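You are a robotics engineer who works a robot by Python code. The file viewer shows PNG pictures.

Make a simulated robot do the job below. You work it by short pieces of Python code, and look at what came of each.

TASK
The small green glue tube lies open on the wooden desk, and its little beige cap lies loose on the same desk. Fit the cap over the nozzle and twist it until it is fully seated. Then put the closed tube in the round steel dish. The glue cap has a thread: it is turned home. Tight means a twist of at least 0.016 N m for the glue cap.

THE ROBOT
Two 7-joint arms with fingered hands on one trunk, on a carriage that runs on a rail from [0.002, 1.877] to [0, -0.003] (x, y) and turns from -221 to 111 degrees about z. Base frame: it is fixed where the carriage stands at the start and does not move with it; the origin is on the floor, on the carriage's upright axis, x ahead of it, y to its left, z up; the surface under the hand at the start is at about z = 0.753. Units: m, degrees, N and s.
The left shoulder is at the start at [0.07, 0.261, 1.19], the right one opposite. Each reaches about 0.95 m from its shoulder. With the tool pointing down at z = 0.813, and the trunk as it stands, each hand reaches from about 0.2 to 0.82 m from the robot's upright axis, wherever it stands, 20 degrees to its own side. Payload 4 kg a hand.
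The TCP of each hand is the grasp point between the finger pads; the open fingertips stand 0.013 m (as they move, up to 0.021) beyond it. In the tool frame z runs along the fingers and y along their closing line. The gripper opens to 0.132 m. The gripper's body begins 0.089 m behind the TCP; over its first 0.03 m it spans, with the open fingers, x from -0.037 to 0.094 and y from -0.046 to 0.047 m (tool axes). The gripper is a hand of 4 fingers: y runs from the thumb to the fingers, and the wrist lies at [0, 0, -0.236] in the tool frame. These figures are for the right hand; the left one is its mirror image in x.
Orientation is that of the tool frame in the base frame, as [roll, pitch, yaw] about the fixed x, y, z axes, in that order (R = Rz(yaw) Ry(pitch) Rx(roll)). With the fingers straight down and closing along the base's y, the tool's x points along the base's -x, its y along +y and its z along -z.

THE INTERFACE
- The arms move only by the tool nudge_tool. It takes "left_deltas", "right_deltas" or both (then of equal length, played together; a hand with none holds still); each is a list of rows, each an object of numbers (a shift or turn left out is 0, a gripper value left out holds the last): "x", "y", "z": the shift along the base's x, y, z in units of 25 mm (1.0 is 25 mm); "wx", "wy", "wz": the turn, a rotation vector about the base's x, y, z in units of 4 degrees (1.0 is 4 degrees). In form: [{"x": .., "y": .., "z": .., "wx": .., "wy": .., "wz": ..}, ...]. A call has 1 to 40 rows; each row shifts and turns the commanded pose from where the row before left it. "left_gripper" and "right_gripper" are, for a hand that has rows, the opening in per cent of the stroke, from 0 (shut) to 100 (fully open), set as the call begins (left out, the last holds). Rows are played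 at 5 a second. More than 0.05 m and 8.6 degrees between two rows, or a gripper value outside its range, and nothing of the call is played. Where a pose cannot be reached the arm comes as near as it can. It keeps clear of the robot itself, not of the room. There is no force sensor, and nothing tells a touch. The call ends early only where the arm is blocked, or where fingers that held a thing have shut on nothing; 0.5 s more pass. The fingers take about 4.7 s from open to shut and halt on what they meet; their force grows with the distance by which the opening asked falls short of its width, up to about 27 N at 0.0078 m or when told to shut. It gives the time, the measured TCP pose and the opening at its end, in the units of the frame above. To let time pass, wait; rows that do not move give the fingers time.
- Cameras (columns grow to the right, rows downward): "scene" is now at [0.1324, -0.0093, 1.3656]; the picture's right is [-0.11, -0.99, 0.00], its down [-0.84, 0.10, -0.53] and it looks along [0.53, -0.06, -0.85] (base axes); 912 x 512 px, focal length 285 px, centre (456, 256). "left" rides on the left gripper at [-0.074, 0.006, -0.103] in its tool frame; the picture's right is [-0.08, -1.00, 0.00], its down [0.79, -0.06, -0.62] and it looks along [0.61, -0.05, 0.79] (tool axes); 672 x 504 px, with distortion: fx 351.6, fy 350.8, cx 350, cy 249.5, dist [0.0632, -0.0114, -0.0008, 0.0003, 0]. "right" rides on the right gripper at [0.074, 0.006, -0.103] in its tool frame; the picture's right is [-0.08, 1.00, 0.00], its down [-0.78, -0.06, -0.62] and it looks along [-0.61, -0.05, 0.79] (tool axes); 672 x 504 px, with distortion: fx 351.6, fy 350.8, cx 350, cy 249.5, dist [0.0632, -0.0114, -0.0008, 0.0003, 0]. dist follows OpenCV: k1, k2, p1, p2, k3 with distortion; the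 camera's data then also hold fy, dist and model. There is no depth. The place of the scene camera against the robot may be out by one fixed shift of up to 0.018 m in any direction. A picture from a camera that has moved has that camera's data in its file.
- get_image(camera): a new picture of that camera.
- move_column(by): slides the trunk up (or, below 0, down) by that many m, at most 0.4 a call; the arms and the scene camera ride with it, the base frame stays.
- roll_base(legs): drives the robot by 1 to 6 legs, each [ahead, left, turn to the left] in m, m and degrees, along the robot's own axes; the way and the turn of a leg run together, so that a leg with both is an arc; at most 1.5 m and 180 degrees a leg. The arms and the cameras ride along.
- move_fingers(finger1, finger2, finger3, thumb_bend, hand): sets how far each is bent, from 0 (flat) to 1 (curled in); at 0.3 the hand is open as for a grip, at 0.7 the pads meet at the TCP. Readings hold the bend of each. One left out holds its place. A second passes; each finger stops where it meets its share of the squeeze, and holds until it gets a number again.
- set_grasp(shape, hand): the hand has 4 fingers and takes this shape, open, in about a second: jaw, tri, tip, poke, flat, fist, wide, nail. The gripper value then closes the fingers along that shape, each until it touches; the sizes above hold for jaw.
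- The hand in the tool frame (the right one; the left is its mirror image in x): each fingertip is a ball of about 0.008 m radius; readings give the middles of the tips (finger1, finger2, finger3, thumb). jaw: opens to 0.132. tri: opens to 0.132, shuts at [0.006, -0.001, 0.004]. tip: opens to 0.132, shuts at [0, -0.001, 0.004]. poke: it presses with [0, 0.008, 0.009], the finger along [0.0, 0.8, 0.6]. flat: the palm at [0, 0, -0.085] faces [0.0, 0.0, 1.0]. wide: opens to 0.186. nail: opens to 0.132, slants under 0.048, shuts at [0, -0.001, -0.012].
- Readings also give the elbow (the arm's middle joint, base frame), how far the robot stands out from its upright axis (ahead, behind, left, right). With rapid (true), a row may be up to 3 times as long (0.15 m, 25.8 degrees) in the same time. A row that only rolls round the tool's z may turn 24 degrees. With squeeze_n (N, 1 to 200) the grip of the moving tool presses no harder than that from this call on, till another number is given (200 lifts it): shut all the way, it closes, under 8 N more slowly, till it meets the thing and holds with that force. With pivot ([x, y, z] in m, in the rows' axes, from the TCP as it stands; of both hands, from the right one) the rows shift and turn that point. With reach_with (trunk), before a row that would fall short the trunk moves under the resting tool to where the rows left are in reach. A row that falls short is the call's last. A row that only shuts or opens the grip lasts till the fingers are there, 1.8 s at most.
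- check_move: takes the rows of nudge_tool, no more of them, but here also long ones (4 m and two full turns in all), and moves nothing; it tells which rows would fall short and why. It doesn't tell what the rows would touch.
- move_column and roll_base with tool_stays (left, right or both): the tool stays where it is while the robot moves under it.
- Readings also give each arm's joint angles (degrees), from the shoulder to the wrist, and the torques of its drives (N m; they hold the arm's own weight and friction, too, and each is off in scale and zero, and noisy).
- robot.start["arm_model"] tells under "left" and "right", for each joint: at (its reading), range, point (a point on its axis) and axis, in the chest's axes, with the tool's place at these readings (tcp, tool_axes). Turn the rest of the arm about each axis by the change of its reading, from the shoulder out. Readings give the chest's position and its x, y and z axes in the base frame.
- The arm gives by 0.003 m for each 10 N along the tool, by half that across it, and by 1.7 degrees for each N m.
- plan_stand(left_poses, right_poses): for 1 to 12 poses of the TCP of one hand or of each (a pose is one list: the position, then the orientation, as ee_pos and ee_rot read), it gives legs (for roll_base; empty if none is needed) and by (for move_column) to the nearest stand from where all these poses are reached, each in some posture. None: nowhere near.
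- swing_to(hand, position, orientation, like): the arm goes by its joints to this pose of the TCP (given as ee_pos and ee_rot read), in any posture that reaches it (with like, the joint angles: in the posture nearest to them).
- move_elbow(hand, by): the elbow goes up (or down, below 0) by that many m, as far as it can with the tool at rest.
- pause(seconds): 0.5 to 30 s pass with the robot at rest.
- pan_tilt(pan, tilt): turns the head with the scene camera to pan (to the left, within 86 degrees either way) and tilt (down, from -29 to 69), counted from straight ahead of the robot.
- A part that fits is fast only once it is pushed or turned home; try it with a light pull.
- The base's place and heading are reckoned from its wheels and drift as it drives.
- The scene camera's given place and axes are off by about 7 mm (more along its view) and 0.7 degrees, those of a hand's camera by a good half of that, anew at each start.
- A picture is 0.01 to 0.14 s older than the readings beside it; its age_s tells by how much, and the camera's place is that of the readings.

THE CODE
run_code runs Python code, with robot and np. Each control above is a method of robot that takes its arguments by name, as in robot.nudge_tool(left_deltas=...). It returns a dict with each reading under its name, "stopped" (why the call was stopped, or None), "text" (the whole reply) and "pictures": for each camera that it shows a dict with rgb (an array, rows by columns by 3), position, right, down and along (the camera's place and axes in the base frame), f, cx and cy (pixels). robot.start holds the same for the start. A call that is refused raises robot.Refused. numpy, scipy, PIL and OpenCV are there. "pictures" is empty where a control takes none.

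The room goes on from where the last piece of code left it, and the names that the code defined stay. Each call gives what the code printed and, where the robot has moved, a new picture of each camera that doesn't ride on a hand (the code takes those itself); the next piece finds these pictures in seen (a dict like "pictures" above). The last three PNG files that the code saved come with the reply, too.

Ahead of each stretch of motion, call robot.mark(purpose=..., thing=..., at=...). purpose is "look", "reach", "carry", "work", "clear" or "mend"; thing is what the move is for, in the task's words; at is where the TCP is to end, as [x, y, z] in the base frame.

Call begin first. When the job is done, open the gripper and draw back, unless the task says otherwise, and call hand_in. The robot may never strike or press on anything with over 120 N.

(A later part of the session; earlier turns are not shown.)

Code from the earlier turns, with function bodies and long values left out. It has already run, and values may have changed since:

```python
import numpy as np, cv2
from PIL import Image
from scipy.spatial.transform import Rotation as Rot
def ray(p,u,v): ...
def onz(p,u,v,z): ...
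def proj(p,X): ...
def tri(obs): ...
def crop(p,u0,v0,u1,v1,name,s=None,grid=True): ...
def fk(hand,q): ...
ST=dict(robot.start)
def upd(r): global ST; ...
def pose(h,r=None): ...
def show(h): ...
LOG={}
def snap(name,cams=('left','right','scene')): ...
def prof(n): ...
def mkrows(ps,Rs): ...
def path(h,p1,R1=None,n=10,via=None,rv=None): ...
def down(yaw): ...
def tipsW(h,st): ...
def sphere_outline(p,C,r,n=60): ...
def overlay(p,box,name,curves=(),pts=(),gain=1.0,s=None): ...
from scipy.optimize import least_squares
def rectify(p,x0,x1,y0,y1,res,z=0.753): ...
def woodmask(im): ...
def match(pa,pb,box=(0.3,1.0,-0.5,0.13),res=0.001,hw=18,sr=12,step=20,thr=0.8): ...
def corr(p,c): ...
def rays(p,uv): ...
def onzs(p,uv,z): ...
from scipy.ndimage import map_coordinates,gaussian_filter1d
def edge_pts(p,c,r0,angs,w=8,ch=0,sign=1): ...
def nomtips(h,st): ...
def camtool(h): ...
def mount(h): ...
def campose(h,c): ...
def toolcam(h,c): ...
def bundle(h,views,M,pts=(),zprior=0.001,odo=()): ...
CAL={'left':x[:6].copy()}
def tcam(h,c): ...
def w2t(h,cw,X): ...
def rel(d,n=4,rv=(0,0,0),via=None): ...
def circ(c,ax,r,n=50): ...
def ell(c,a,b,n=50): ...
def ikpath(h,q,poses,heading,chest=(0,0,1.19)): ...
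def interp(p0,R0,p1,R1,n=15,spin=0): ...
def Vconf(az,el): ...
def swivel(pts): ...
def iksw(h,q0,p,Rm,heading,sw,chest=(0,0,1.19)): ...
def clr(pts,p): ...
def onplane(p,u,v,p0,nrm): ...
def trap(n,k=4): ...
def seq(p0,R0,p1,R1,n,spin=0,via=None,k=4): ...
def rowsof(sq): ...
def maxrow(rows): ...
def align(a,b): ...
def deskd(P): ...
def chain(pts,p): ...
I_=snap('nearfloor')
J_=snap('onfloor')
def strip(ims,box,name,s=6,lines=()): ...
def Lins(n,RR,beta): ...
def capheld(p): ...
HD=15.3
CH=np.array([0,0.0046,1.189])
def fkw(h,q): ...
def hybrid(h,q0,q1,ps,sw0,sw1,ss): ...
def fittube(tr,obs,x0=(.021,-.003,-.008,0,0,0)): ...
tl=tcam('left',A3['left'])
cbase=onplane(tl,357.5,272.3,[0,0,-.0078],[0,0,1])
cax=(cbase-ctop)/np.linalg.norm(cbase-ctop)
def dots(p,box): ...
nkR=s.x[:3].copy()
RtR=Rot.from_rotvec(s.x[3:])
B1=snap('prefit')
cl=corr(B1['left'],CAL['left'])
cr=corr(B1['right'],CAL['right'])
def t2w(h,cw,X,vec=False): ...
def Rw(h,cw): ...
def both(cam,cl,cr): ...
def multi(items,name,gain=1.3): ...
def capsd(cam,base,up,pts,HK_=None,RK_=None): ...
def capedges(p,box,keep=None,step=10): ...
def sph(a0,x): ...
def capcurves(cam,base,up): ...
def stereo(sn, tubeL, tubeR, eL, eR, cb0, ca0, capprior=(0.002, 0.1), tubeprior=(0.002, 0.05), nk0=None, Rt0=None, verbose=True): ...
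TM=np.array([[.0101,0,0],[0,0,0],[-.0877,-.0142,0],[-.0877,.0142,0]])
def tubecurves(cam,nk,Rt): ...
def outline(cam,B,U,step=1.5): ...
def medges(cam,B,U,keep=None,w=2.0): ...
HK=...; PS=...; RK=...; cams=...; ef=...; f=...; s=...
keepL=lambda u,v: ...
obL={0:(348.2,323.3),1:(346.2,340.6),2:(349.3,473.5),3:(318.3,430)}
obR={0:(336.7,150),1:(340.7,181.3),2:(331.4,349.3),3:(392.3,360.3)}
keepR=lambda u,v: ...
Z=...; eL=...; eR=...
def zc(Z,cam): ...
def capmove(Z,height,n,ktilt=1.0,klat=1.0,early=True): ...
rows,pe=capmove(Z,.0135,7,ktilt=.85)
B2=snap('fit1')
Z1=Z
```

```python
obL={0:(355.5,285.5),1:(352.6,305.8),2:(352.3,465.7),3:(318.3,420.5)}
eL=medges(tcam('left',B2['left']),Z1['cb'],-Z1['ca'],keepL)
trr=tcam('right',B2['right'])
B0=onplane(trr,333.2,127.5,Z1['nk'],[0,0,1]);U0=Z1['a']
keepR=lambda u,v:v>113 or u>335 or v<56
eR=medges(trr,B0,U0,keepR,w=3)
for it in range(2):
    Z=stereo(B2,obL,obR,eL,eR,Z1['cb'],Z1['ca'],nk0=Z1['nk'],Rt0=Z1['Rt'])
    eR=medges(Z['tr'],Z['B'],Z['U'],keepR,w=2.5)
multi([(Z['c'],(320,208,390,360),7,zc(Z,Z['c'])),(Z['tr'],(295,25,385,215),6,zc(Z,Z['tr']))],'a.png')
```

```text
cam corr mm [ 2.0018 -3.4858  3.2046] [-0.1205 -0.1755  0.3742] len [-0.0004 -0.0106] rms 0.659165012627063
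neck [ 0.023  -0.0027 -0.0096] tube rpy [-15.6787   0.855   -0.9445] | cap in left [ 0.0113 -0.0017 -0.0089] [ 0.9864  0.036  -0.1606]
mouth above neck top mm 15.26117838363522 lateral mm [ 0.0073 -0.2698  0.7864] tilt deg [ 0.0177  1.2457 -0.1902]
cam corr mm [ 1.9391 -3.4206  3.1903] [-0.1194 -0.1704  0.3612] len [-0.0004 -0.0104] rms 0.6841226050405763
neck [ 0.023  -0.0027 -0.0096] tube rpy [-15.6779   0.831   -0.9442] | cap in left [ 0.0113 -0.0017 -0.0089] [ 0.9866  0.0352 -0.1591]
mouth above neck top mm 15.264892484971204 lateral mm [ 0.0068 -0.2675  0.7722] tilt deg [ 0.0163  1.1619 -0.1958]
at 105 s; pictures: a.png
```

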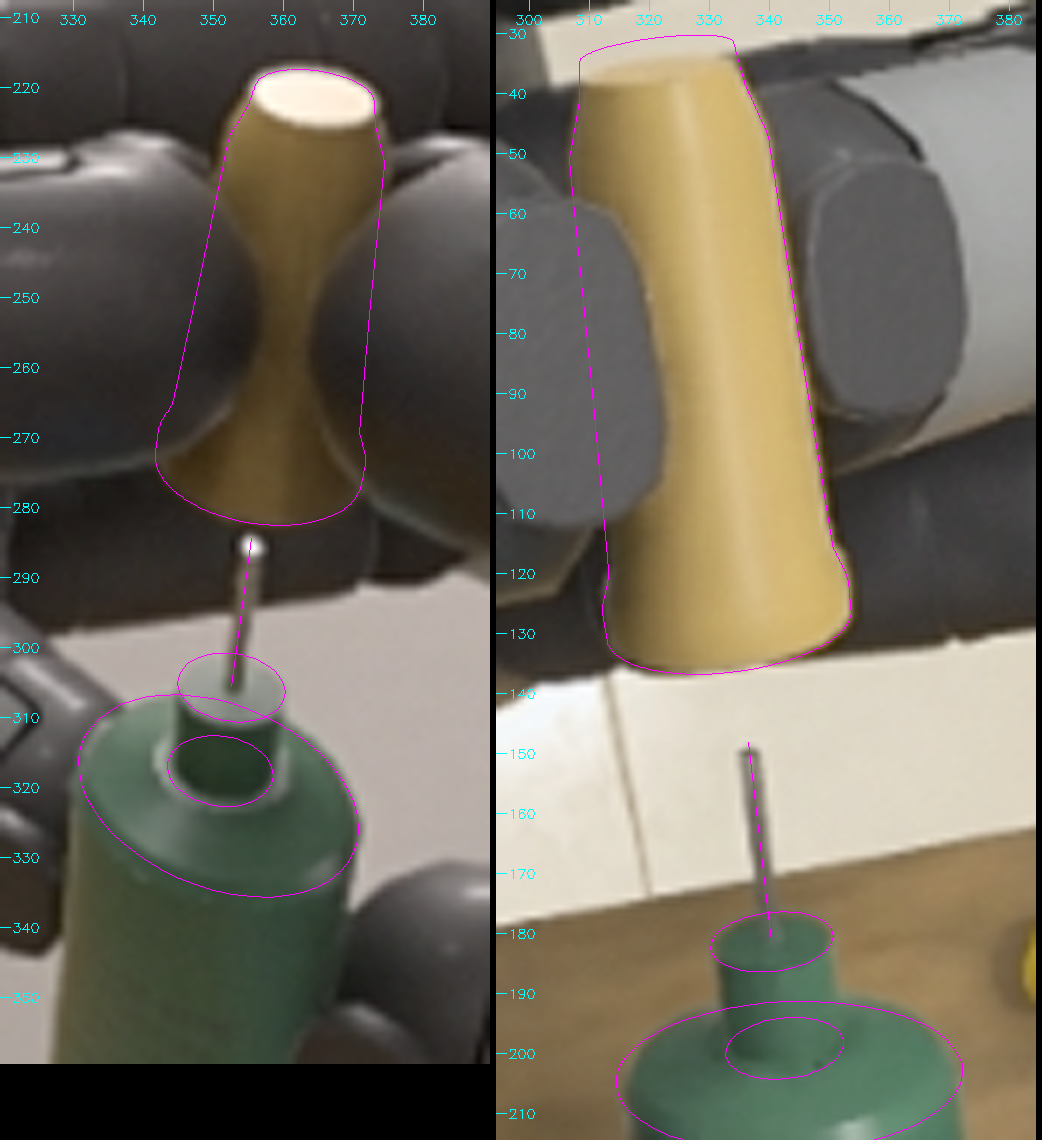

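```python
c,t=Z['c'],Z['tr']
top,e1=tri([(c,364.4,221.3),(t,321.7,36.2)]);mo,e2=tri([(c,*proj(c,Z['B'])[0]),(t,*proj(t,Z['B'])[0])])
tp,e3=tri([(c,*obL[0]),(t,*obR[0])]);nk,e4=tri([(c,*obL[1]),(t,*obR[1])]);t2,e5=tri([(c,*obL[2]),(t,*obR[2])]);t3,e6=tri([(c,*obL[3]),(t,*obR[3])])
print(top,mo,tp,nk,t2,t3,np.array([e1,e2,e3,e4,e5,e6])[:,0]*1e3,sep='\n')
U=(top-mo)/np.linalg.norm(top-mo);a=tp-(t2+t3)/2;print(np.linalg.norm(a),np.linalg.norm(t2-t3));a/=np.linalg.norm(a)
d=mo-nk;print(np.linalg.norm(top-mo),np.degrees(np.cross(a,U)),d@a,(d-a*(d@a))*1e3)
print('neck dia',15.2*((nk-c['position'])@c['along'])/351.6,19.4*((nk-t['position'])@t['along'])/351.6)
```

```text
[ 0.0591 -0.0035 -0.0102]
[ 0.0382 -0.0032 -0.009 ]
[ 0.0325 -0.0029 -0.0097]
[ 0.0229 -0.0027 -0.0095]
[-0.0636 -0.0148 -0.0045]
[-0.0631  0.0121 -0.0122]
[0.1344 0.     0.0243 0.051  0.0074 0.0237]
0.09592128407941859 0.027974494757748863
0.020932309897872602 [0.0411 2.4154 0.1848] 0.015296934247016173 [ 0.0059 -0.2903  0.726 ]
neck dia 0.005906785482659949 0.005692686833678186
at 105 s; pictures: none, as the robot has not moved
```

```python
def ptsZ(sn,Zp,oL,oR):
    # plain stereo with the last camera correction, refined on the epipolar misses only
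    cl=corr(sn['left'],CAL['left']);cr=corr(sn['right'],CAL['right']);t=tcam('right',cr)
    c0=dict(cl);c0['position']=w2t('right',cr,cl['position']);Ri=Rw('right',cr).inv()
    for k in ['right','down','along']: c0[k]=Ri.apply(cl[k])
    return c0,t,Rw('right',cr)
Z2=dict(Z,B=mo,U=U,nk=nk,a=a);Z2['cb']=w2t('left',c,mo);Z2['ca']=-(Rw('left',c).inv().apply(U));print(Z2['cb'],Z2['ca'])
rows,pe=capmove(Z2,.002,6,ktilt=.8)
robot.mark(purpose='carry',thing='beige cap',at=[float(v) for v in pe])
r=upd(robot.nudge_tool(left_deltas=rows));show('left')
B3=snap('fit2')
def ideal(cam,h): return [outline(cam,Z2['nk']+Z2['a']*h,Z2['a'],.3)[0]]
multi([(B3['left'],(325,208,390,330),8),(B3['right'],(300,75,380,225),7,ideal(t,.002))],'a.png')
```

```text
[ 0.0113 -0.0017 -0.0089] [ 0.9826  0.0418 -0.1807]
left t 106.2 stopped None [0.6101, 0.0509, 0.9646] [-31.2, 41.6, -91.4] open 0.0015 
 q [46.9, 11.1, -74.7, 59.7, -144.0, -58.0, -41.9] tau [18.33, -3.5, 7.25, 4.96, 1.14, -0.46, -0.04] elbow [0.2523, 0.3886, 0.9424] 
 tips [[-0.0225, 0.0912, -0.0027], [0.0002, 0.0073, -0.0113], [0.0236, 0.0911, -0.0036], [-0.0003, -0.0128, -0.0128]] [0.12, 0.75, 0.13, 0.89]
at 106 s; pictures: scene, a.png
```

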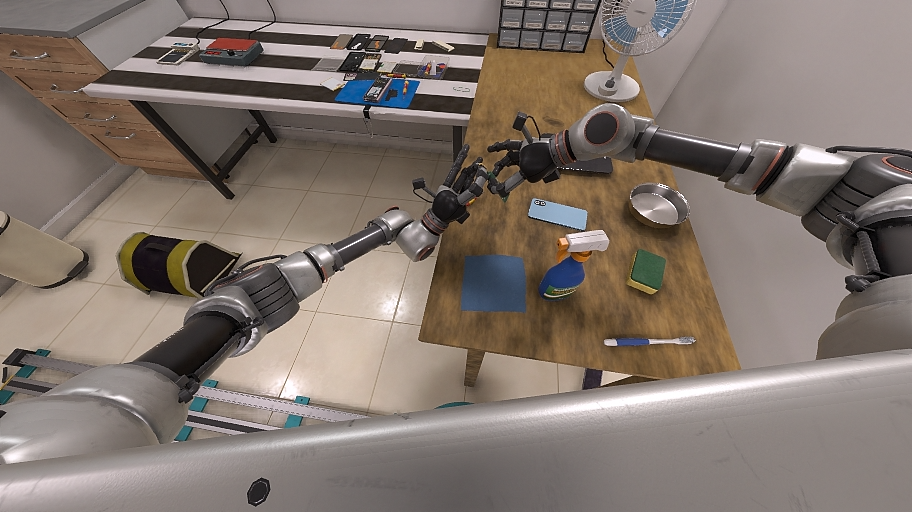

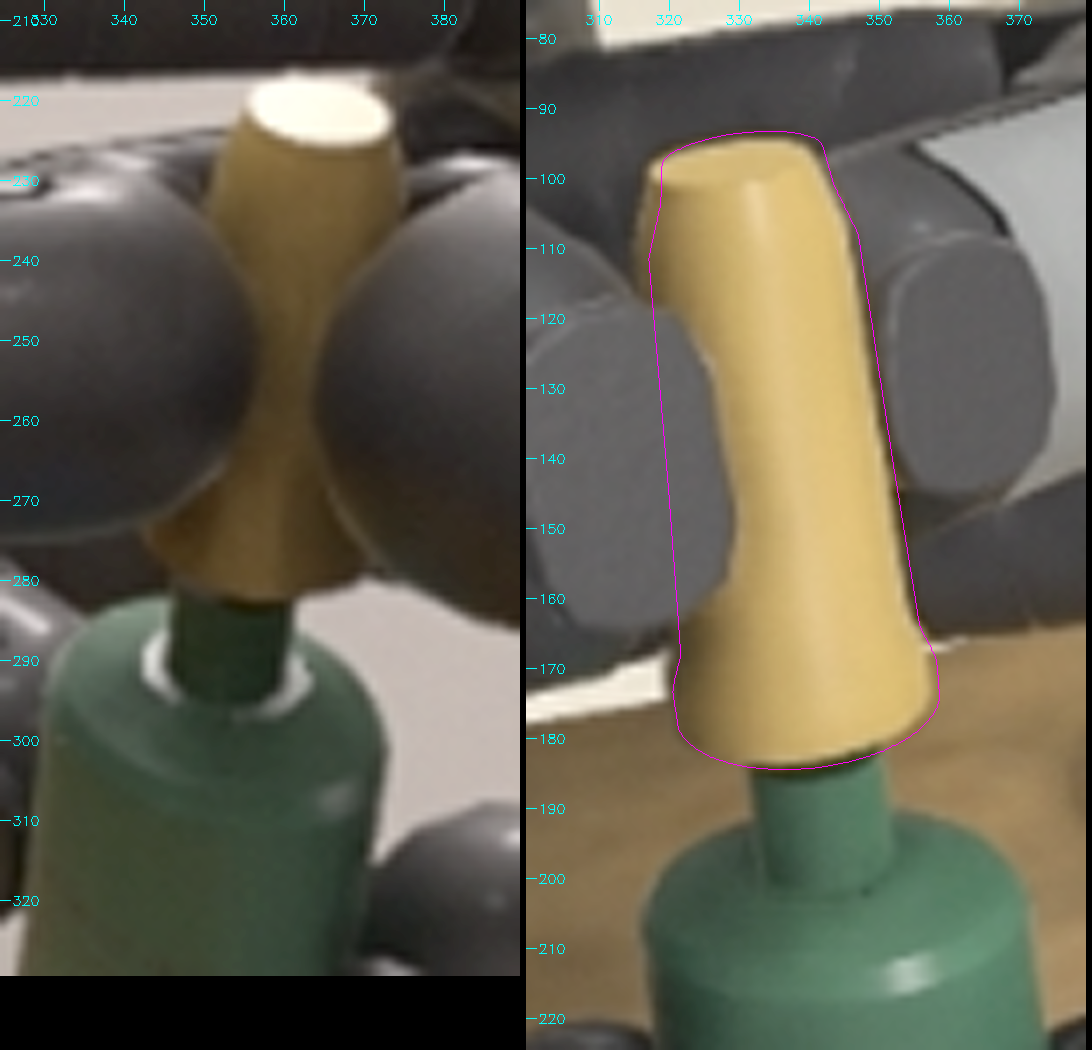

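```python
RRw=Z2['RR'];aT=Z2['a'];N=RRw.apply(aT)
d=RRw.apply(np.array([0,.00025,.0004]))
robot.mark(purpose='work',thing='beige cap',at=[float(v) for v in pose('left')[0]-N*.007])
r=upd(robot.nudge_tool(left_deltas=rel(d-N*.0045,4,via=d-N*.001)));show('left');show('right')
B4=snap('fit3')
multi([(B4['left'],(325,208,390,330),8),(B4['right'],(300,75,380,225),7,ideal(t,-.0025)+tubecurves(t,Z['nk'],Z['Rt'])[2:4])],'a.png')
```

```text
left t 107.3 stopped None [0.6094, 0.0477, 0.9615] [-31.2, 41.6, -91.4] open 0.0015 
 q [46.7, 10.5, -74.8, 58.8, -144.2, -58.5, -41.8] tau [18.48, -3.2, 7.77, 5.03, 1.24, -0.66, -0.05] elbow [0.2568, 0.3858, 0.941] 
 tips [[-0.0225, 0.0912, -0.0027], [0.0002, 0.0073, -0.0113], [0.0236, 0.0911, -0.0036], [-0.0003, -0.0128, -0.0128]] [0.12, 0.75, 0.13, 0.89]
right t 107.3 stopped None [0.6047, 0.0356, 0.9296] [-179.3, -50.9, 82.2] open 0.011 
 q [70.5, 54.3, -85.8, 97.2, -70.0, 36.2, -132.9] tau [19.15, 4.27, 9.19, 1.52, 0.9, -0.36, 0.11] elbow [0.4314, -0.44, 1.1131] 
 tips [[0.0231, 0.0788, 0.0031], [-0.0001, 0.0122, -0.0114], [-0.0233, 0.0788, 0.0032], [-0.0005, -0.0181, -0.0127]] [0.25, 0.73, 0.26, 0.54]
at 107 s; pictures: scene, a.png
```

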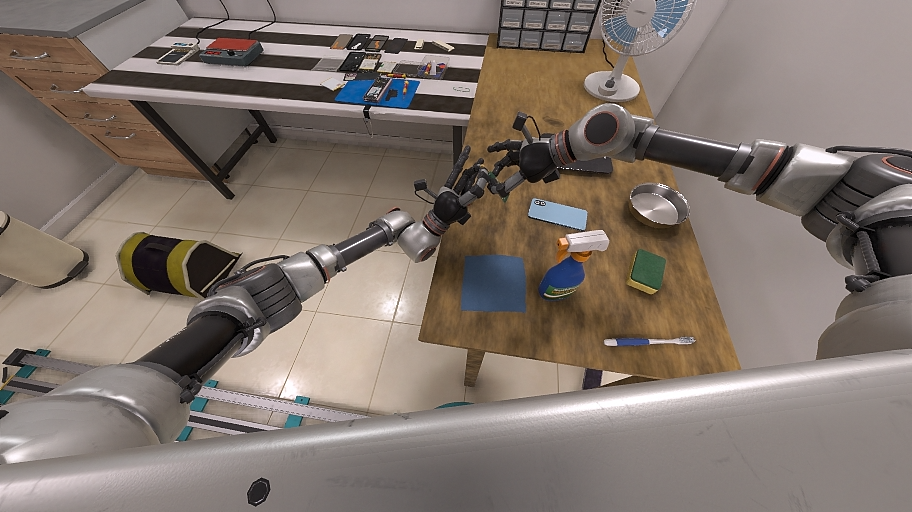

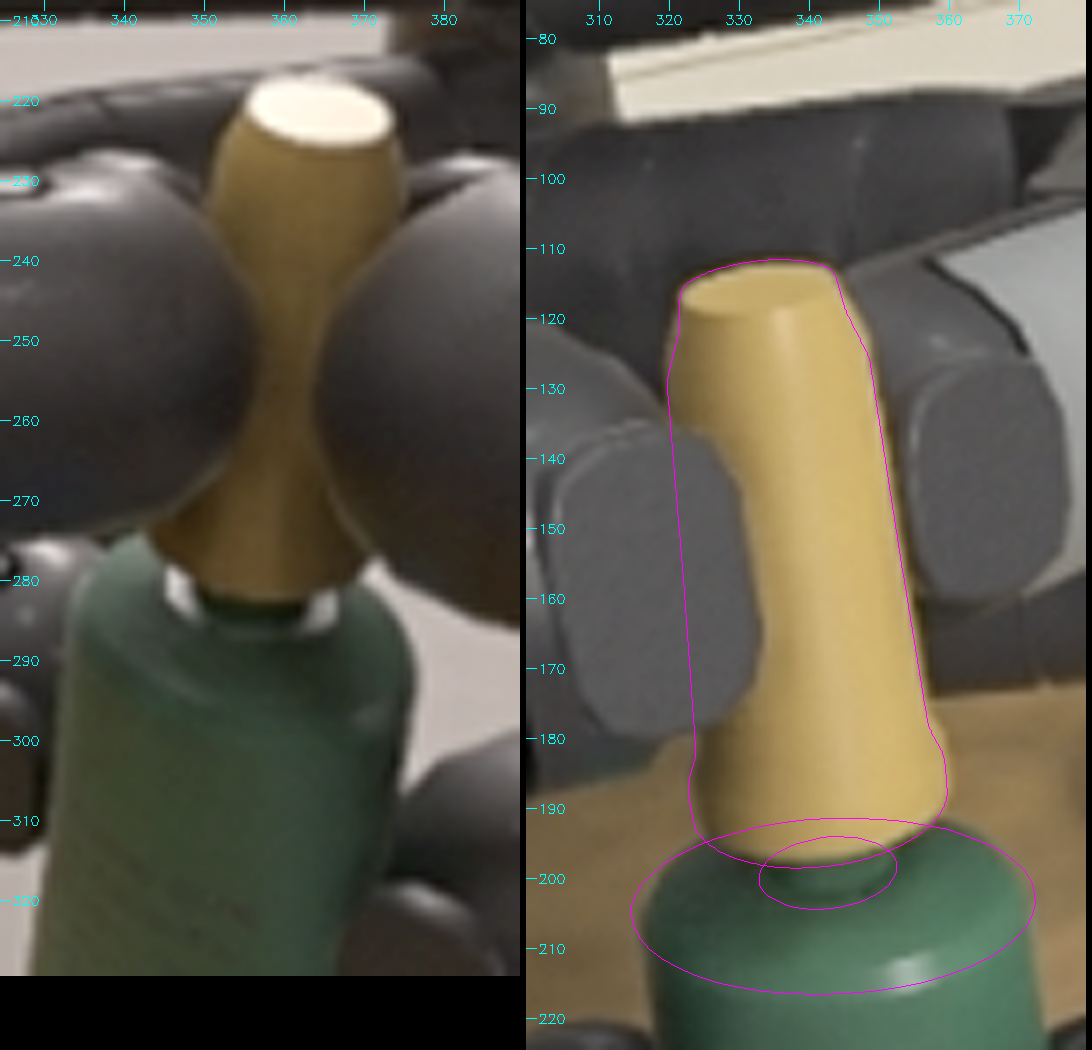

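```python
r=upd(robot.nudge_tool(left_deltas=rel(-N*.0022,3)));show('left');show('right')
B5=snap('fit4')
multi([(B5['left'],(325,208,390,330),8),(B5['right'],(300,95,380,245),7,ideal(t,-.0047)+tubecurves(t,Z['nk'],Z['Rt'])[2:4])],'a.png')
Image.fromarray(np.hstack([B5['left']['rgb'],B5['right']['rgb']])).save('c.png')
```

```text
left t 108.1 stopped None [0.6104, 0.0474, 0.9604] [-31.2, 41.6, -91.4] open 0.0015 
 q [46.7, 10.3, -74.8, 58.4, -144.3, -58.7, -41.7] tau [17.76, -3.56, 6.86, 5.26, 0.78, -0.18, -0.02] elbow [0.2558, 0.3873, 0.9383] 
 tips [[-0.0225, 0.0912, -0.0027], [0.0002, 0.0073, -0.0113], [0.0236, 0.0911, -0.0036], [-0.0003, -0.0128, -0.0128]] [0.12, 0.75, 0.13, 0.89]
right t 108.1 stopped None [0.6046, 0.035, 0.9304] [-179.3, -50.9, 82.2] open 0.0108 
 q [70.4, 54.4, -85.9, 97.2, -70.0, 36.2, -132.9] tau [18.91, 3.74, 10.72, 2.59, 1.3, -0.69, 0.02] elbow [0.4336, -0.4444, 1.1103] 
 tips [[0.0231, 0.0788, 0.0031], [-0.0001, 0.0122, -0.0114], [-0.0233, 0.0788, 0.0032], [-0.0005, -0.0181, -0.0127]] [0.25, 0.73, 0.26, 0.54]
at 108 s; pictures: scene, a.png, c.png
```

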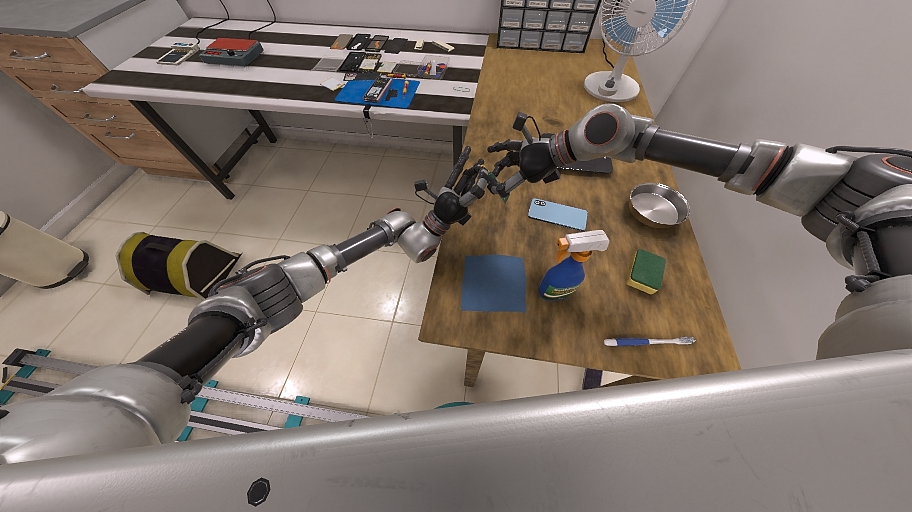

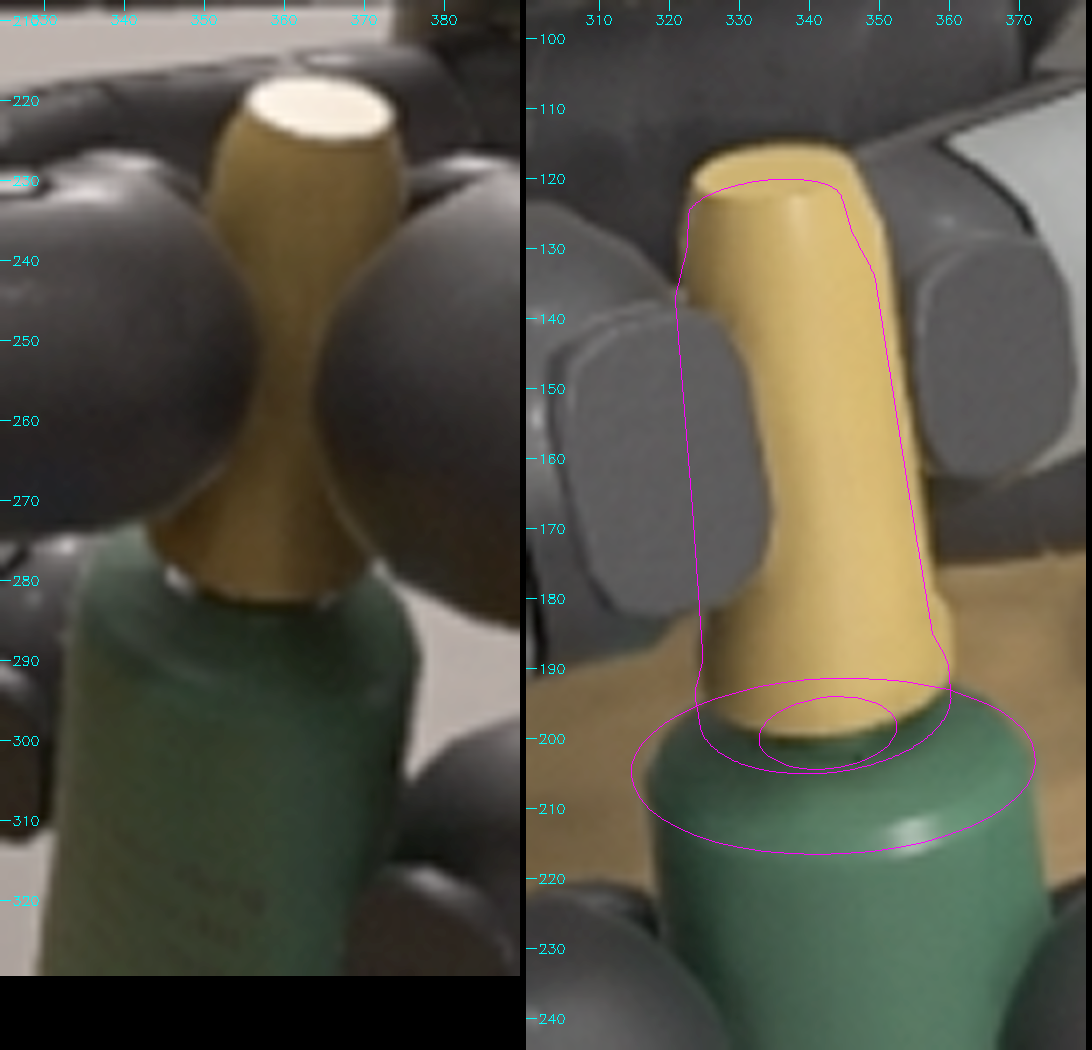

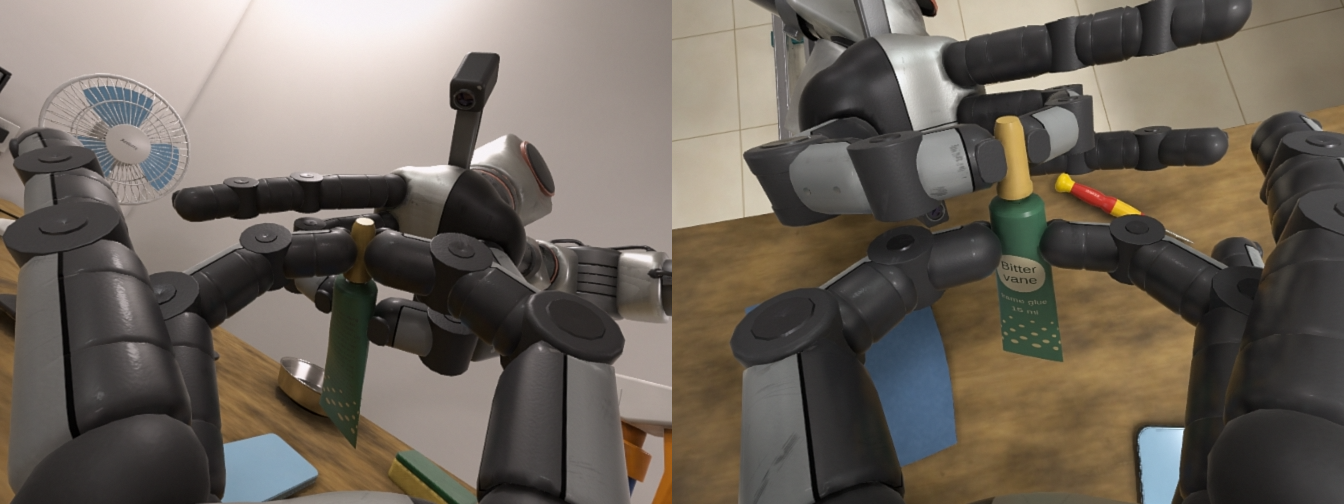

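```python
robot.mark(purpose='clear',thing='beige cap',at=[float(v) for v in pose('left')[0]])
r=upd(robot.nudge_tool(left_deltas=[{}],left_gripper=25));show('left');show('right')
B6=snap('released')
multi([(B6['left'],(290,208,425,330),5),(B6['right'],(290,95,390,245),7,ideal(t,-.0032)+tubecurves(t,Z['nk'],Z['Rt'])[2:4])],'a.png')
```

```text
left t 109.8 stopped None [0.6104, 0.0472, 0.9602] [-31.2, 41.6, -91.4] open 0.0325 
 q [46.7, 10.2, -74.8, 58.3, -144.3, -58.7, -41.8] tau [18.88, -3.59, 6.89, 4.81, 1.12, -0.48, 0.02] elbow [0.2539, 0.385, 0.941] 
 tips [[-0.0226, 0.0983, -0.0094], [0.0006, 0.0249, -0.0103], [0.023, 0.1018, -0.0128], [-0.0008, -0.0274, -0.0124]] [0.03, 0.64, 0.02, 0.5]
right t 109.8 stopped None [0.6045, 0.0354, 0.9307] [-179.3, -50.9, 82.2] open 0.0108 
 q [70.5, 54.3, -85.9, 97.2, -70.0, 36.2, -132.9] tau [19.34, 4.37, 9.65, 1.64, 1.06, -0.52, 0.08] elbow [0.4348, -0.4414, 1.1122] 
 tips [[0.0231, 0.0788, 0.0031], [-0.0001, 0.0122, -0.0114], [-0.0233, 0.0788, 0.0032], [-0.0005, -0.0181, -0.0127]] [0.25, 0.73, 0.26, 0.54]
at 110 s; pictures: scene, a.png
```

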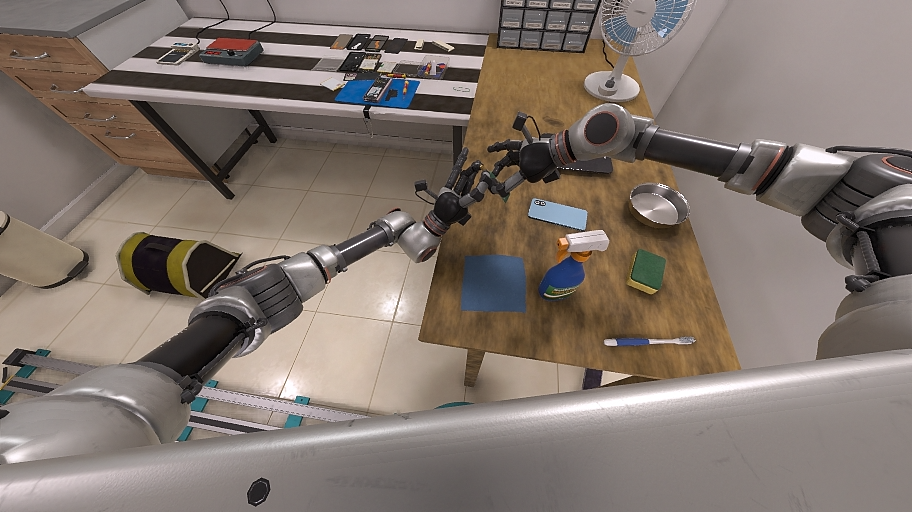

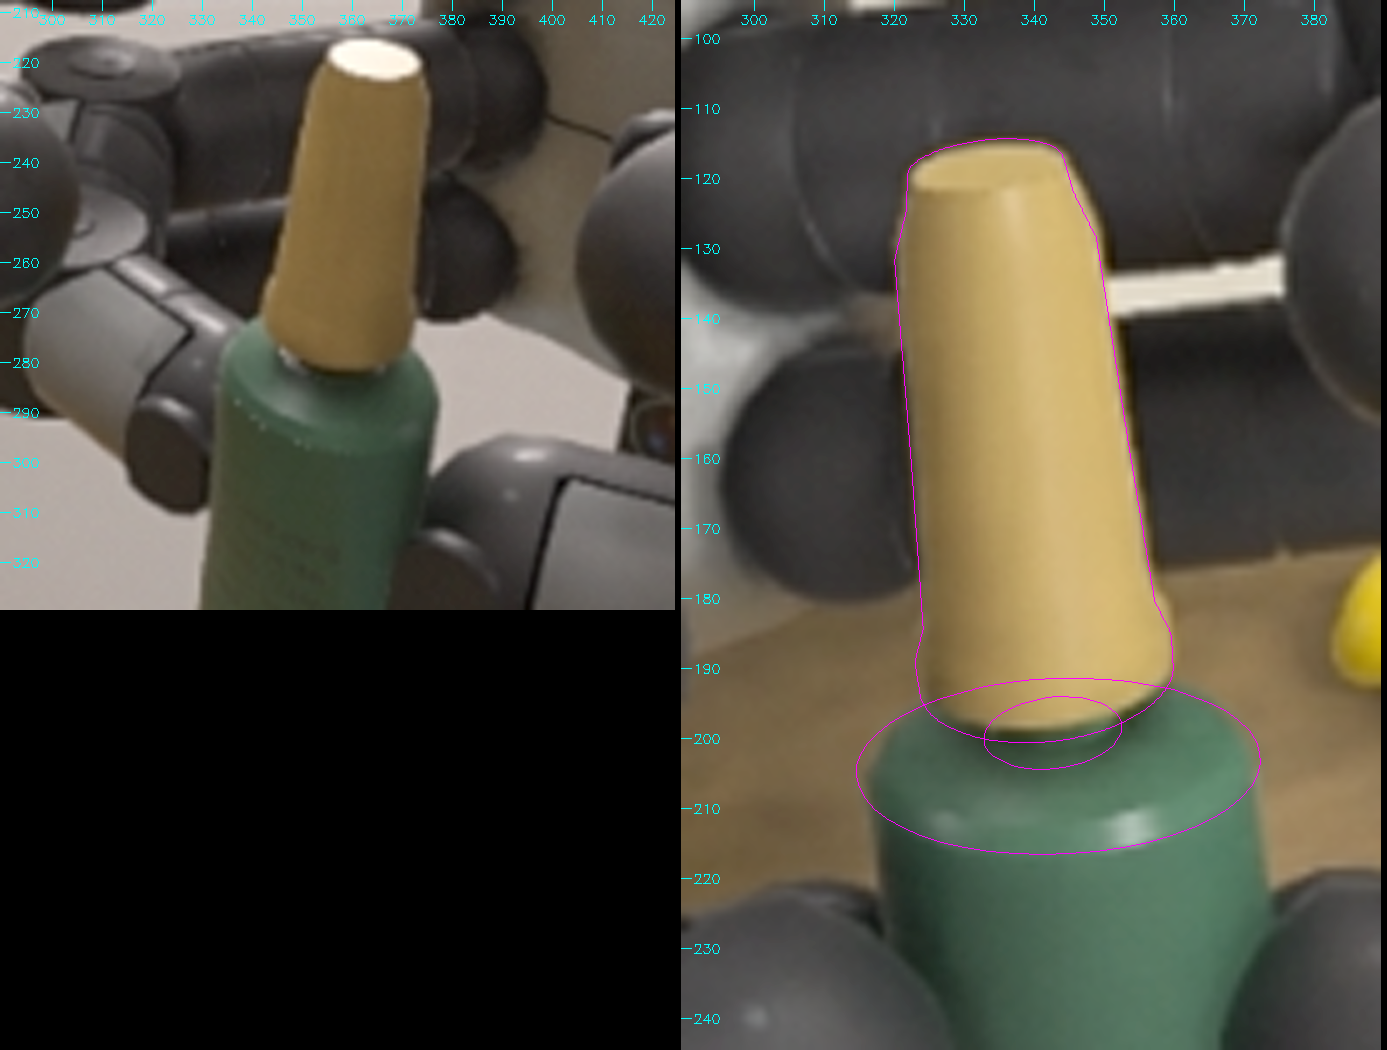

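```python
pR=np.mean([LOG[k]['st']['right_ee_pos'] for k in ['prefit','fit1','fit2','fit3','released']],0)
RRw=Rot.from_matrix(np.array([Rw('right',corr(LOG[k]['right'],CAL['right'])).as_matrix() for k in ['prefit','fit1','fit2','fit3','released']])).mean()
nkR=np.array([.0223,-.0027,-.0083]);RtR=Z['Rt'];aT=RtR.apply([1,0,0]);N=RRw.apply(aT);NK=pR+RRw.apply(nkR);zRw=RRw.apply([0,0,1]);yRw=RRw.apply([0,1,0])
pl0,Rl0=pose('left');q0=np.array(ST['left_joint angles']);sw0=swivel(fk('left',q0)[2]);print(N,NK,sw0)
p1=pl0-Rl0.apply([0,0,1])*.05+N*.07
q1,_,_=iksw('left',q0,p1,Rl0,HD,sw0,CH);print(p1,q1.round())
def Ltw(az):
    y=yRw-N*(yRw@N);y/=np.linalg.norm(y);return Rot.from_matrix(np.stack([y,np.cross(-N,y),-N],1))*Rot.from_euler('z',az,degrees=True)
pG=NK+N*(-.003+.0175)
for sw in [-25,-10,5]:
    for h in [.05,0]:
        q,pts,e=iksw('left',[70,10,-90,60,-50,55,120],pG+N*h,Ltw(0),HD,sw,CH);print(sw,h,q.round(),round(e,5))
```

```text
[0.0657 0.6166 0.7845] [0.6029 0.0435 0.9525] -20.516882813853044
[0.5898 0.1194 0.9831] [  45.   21.  -69.   71. -147.  -55.  -37.]
-25 0.05 [ 78.   9. -70.  55. -75.  83. 111.] 0.0
-25 0 [ 75.   6. -71.  54. -77.  79. 111.] 0.0
-10 0.05 [ 85.  11. -88.  56. -59.  75. 108.] 0.0
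-10 0 [ 82.   8. -89.  55. -60.  71. 108.] 0.0
5 0.05 [  93.   11. -105.   58.  -42.   67.  102.] 0.0
5 0 [  90.    8. -106.   58.  -43.   63.  103.] 0.0
at 110 s; pictures: none, as the robot has not moved
```

```python
RT0=Ltw(-45);p2=pG+N*.045
q2,_,_=iksw('left',[85,11,-88,56,-59,75,153],p2,RT0,HD,-15,CH)
n_=40;ss=trap(n_,2);via=(p1+p2)/2+zRw*.03+N*.04
ps=[(1-a)**2*p1+2*a*(1-a)*via+a*a*p2 for a in ss]
sqL,qq=hybrid('left',q1,q2,ps,sw0,-15,ss)
rl2=rowsof(sqL);print(maxrow(rl2))
rl1=rel(p1-pl0,6,via=-Rl0.apply([0,0,1])*.035+N*.02)
# clearance of the left hand's outer points from the cap and the right camera
outer=np.array([[x,y,z] for x in [-.035,0,.035] for y,z in [(.085,.012),(.085,-.04),(0.03,.013),(-.03,.013)]]+[[0,-.087,.012],[0,-.087,-.04],[-.095,0,-.09],[-.1,0,-.15]])
ob=np.array([NK+N*.019]+[pR+RRw.apply(v) for v in [(.09,0,-.09),(.1,0,-.13),(.03,.08,.003),(.03,.06,-.04)]])
print(np.array([[np.linalg.norm(p+Rm.apply(outer)-o_,axis=1).min() for o_ in ob] for p,Rm in sqL]).min(0))
c=robot.check_move(left_deltas=rel(p1-pl0,1)+rowsof(sqL[::2]));print(c['text'])
if c['text'].startswith('every') and maxrow(rl2)[1]<8.58:
    robot.mark(purpose='reach',thing='beige cap',at=[float(v) for v in pG])
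    r=upd(robot.nudge_tool(left_deltas=rl1,squeeze_n=200));show('left')
    r=upd(robot.set_grasp(shape='jaw',hand='left'))
    r=upd(robot.nudge_tool(left_deltas=rl2,left_gripper=19));show('left');show('right')
    C1=snap('axial')
    Image.fromarray(np.hstack([C1['left']['rgb'],C1['right']['rgb']])).save('c.png')
    tl=tcam('left',C1['left'])
    multi([(tl,(305,110,405,220),7,[outline(tl,np.array([0,0,.0625]),np.array([0,0,-1.]),.3)[0]]),(C1['right'],(290,95,390,245),6,ideal(t,-.0032)+tubecurves(t,Z['nk'],Z['Rt'])[2:4])],'a.png')
```

```text
(np.float64(3.299084656709075), np.float64(7.842729451632205))
[0.0331 0.0098 0.0429 0.0552 0.0461]
every row is in reach
left fingertips at the last pose, as now bent (base frame): [[0.651, 0.012, 1.058], [0.622, 0.071, 1.017], [0.689, 0.034, 1.042], [0.589, 0.105, 0.995]]
left t 111.5 stopped None [0.5881, 0.1182, 0.9818] [-31.2, 41.6, -91.4] open 0.0325 
 q [47.3, 22.0, -74.9, 70.1, -141.7, -57.2, -40.5] tau [18.65, -0.93, 7.57, 4.19, 1.01, -0.51, 0.07] elbow [0.2261, 0.4564, 0.9538] 
 tips [[-0.0226, 0.0983, -0.0094], [0.0006, 0.0249, -0.0103], [0.023, 0.1018, -0.0128], [-0.0008, -0.0274, -0.0124]] [0.04, 0.64, 0.02, 0.5]
left t 120.9 stopped None [0.6065, 0.08, 0.9967] [150.8, 25.7, 31.4] open 0.0246 
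 q [110.8, 4.0, -141.8, 67.3, 1.4, 54.7, 126.2] tau [22.06, -1.05, 6.88, -4.63, 1.24, 0.25, 0.06] elbow [0.3422, 0.3758, 1.2984] 
 tips [[-0.0232, 0.0207, 0.0049], [0.0003, 0.0206, 0.0056], [0.0231, 0.0211, 0.0046], [-0.0003, -0.0215, 0.004]] [0.63, 0.62, 0.62, 0.63]
right t 120.9 stopped None [0.6058, 0.0363, 0.9305] [-179.3, -50.9, 82.2] open 0.0107 
 q [70.4, 54.3, -85.9, 97.1, -70.0, 36.1, -132.9] tau [18.71, 4.5, 10.13, 1.32, 1.02, -0.63, 0.12] elbow [0.4348, -0.4414, 1.1122] 
 tips [[0.0229, 0.0782, 0.0031], [-0.0001, 0.0122, -0.0114], [-0.0231, 0.0778, 0.0027], [-0.0005, -0.0181, -0.0127]] [0.26, 0.73, 0.27, 0.55]
at 121 s; pictures: scene, c.png, a.png
```

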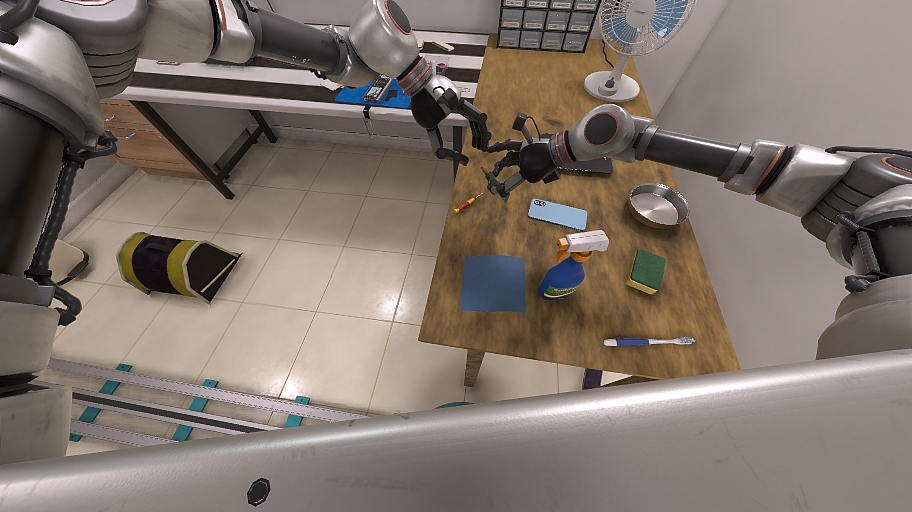

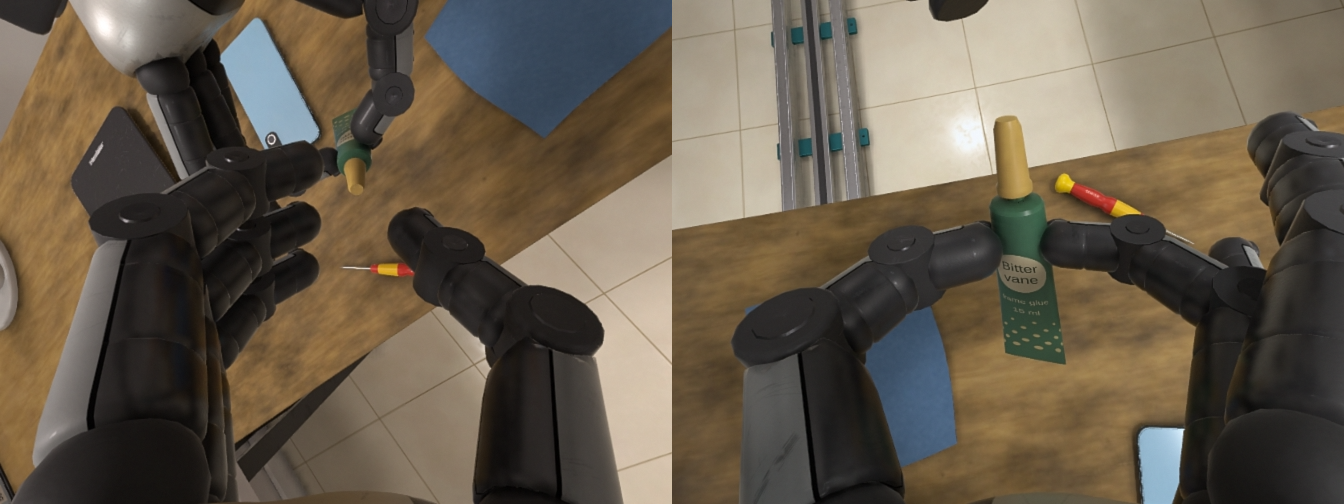

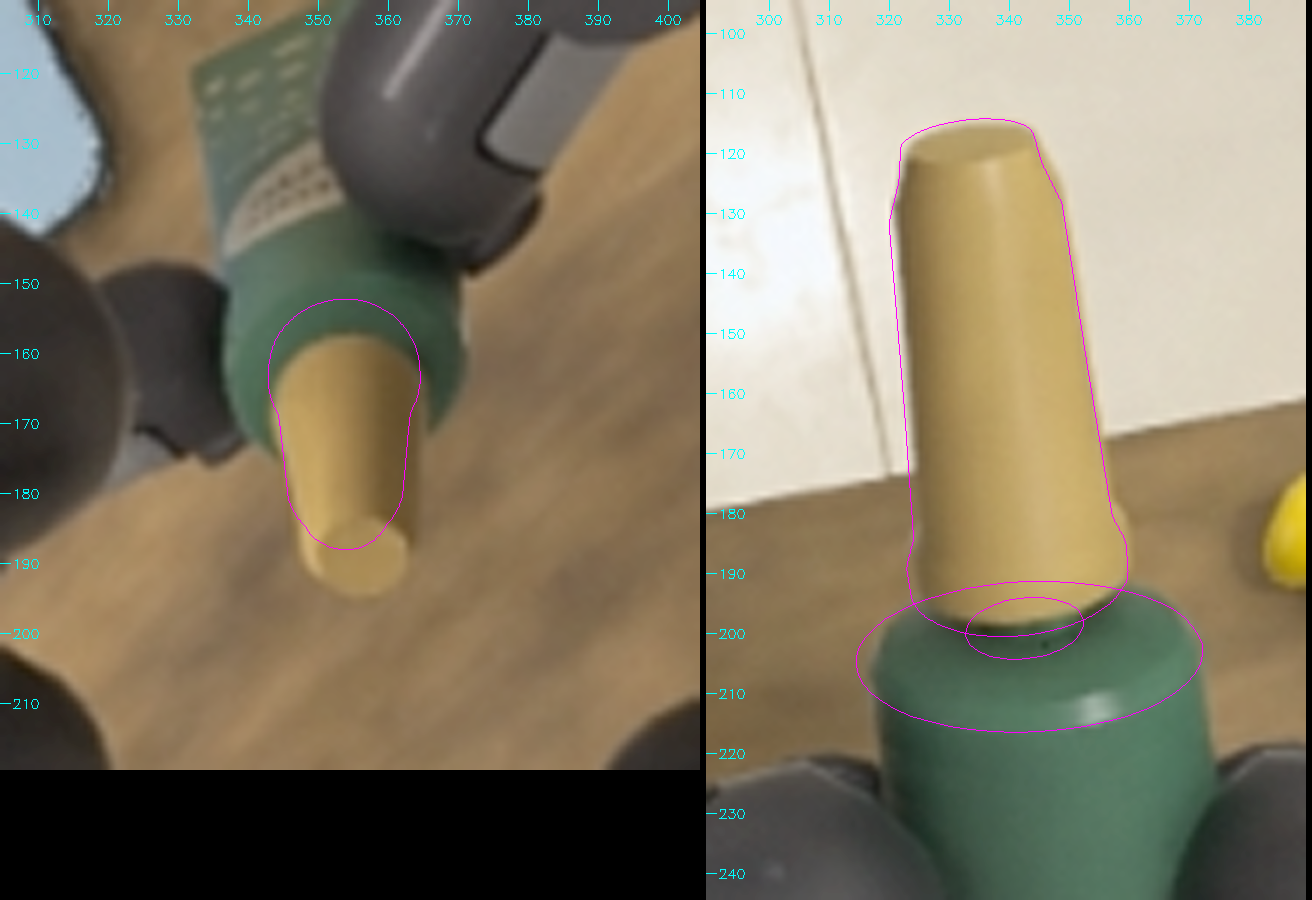

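```python
def fitcap(cam,B0,U0,keep=None,prior=(.003,.03),its=3,w0=3,along=None):
    B,U=np.array(B0,float),np.array(U0,float)
    for it in range(its):
        e=medges(cam,B,U,keep,w=w0 if it==0 else 1.5)
        def f(x): return np.r_[capsd(cam,B0+x[:3],sph(U0,x[3:]),e)/.5,x[:3]/prior[0],x[3:]/prior[1]]
        s=least_squares(f,np.zeros(5),x_scale=.001,loss='soft_l1');B=B0+s.x[:3];U=sph(U0,s.x[3:])
    return B,U,e
RLw=Rw('left',corr(C1['left'],CAL['left']));Ul=RLw.inv().apply(N);print('axis in left tool',Ul)
B0=onplane(tl,354.6,167.5,[0,0,.0625],[0,0,1]);print(B0)
Bc,Uc,e=fitcap(tl,B0,Ul);print(Bc,Uc)
multi([(C1['right'],(322,335,400,372),9),(B6['right'],(322,335,400,372),9)],'b.png')
Bm=(B0+Bc)/2
d=RLw.apply([Bm[0],Bm[1],Bm[2]-.0175-.006]);dl=RLw.apply([Bm[0],Bm[1],0])
rows=rel(d,9,rv=N*np.radians(30),via=dl+(d-dl)*.4)
c=robot.check_move(left_deltas=rows);print(c['text'])
if c['text'].startswith('every'):
    r=upd(robot.nudge_tool(left_deltas=rows));show('left')
    C2=snap('axial2');tl=tcam('left',C2['left'])
    multi([(tl,(300,170,410,280),6,[outline(tl,np.array([0,0,.0235]),np.array([0,0,-1.]),.3)[0]]),(C2['right'],(190,30,480,260),3)],'a.png')
```

```text
axis in left tool [ 0.0024 -0.0021 -1.    ]
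[ 0.0026 -0.0007  0.0625]
[ 0.0006 -0.0005  0.0578] [ 0.0143 -0.0242 -0.9996]
every row is in reach
left fingertips at the last pose, as now bent (base frame): [[0.614, 0.033, 0.981], [0.622, 0.05, 0.967], [0.631, 0.066, 0.954], [0.583, 0.063, 0.961]]
left t 123.1 stopped None [0.6049, 0.0585, 0.9681] [168.2, 36.8, 64.6] open 0.0246 
 q [106.6, 2.8, -139.0, 65.8, -2.3, 52.3, 158.4] tau [22.61, 0.45, 6.92, -3.39, 1.06, 0.12, 0.0] elbow [0.3501, 0.3696, 1.2743] 
 tips [[-0.0232, 0.0207, 0.0049], [0.0003, 0.0206, 0.0056], [0.0231, 0.0211, 0.0046], [-0.0003, -0.0215, 0.004]] [0.63, 0.62, 0.62, 0.63]
at 123 s; pictures: scene, b.png, a.png
```

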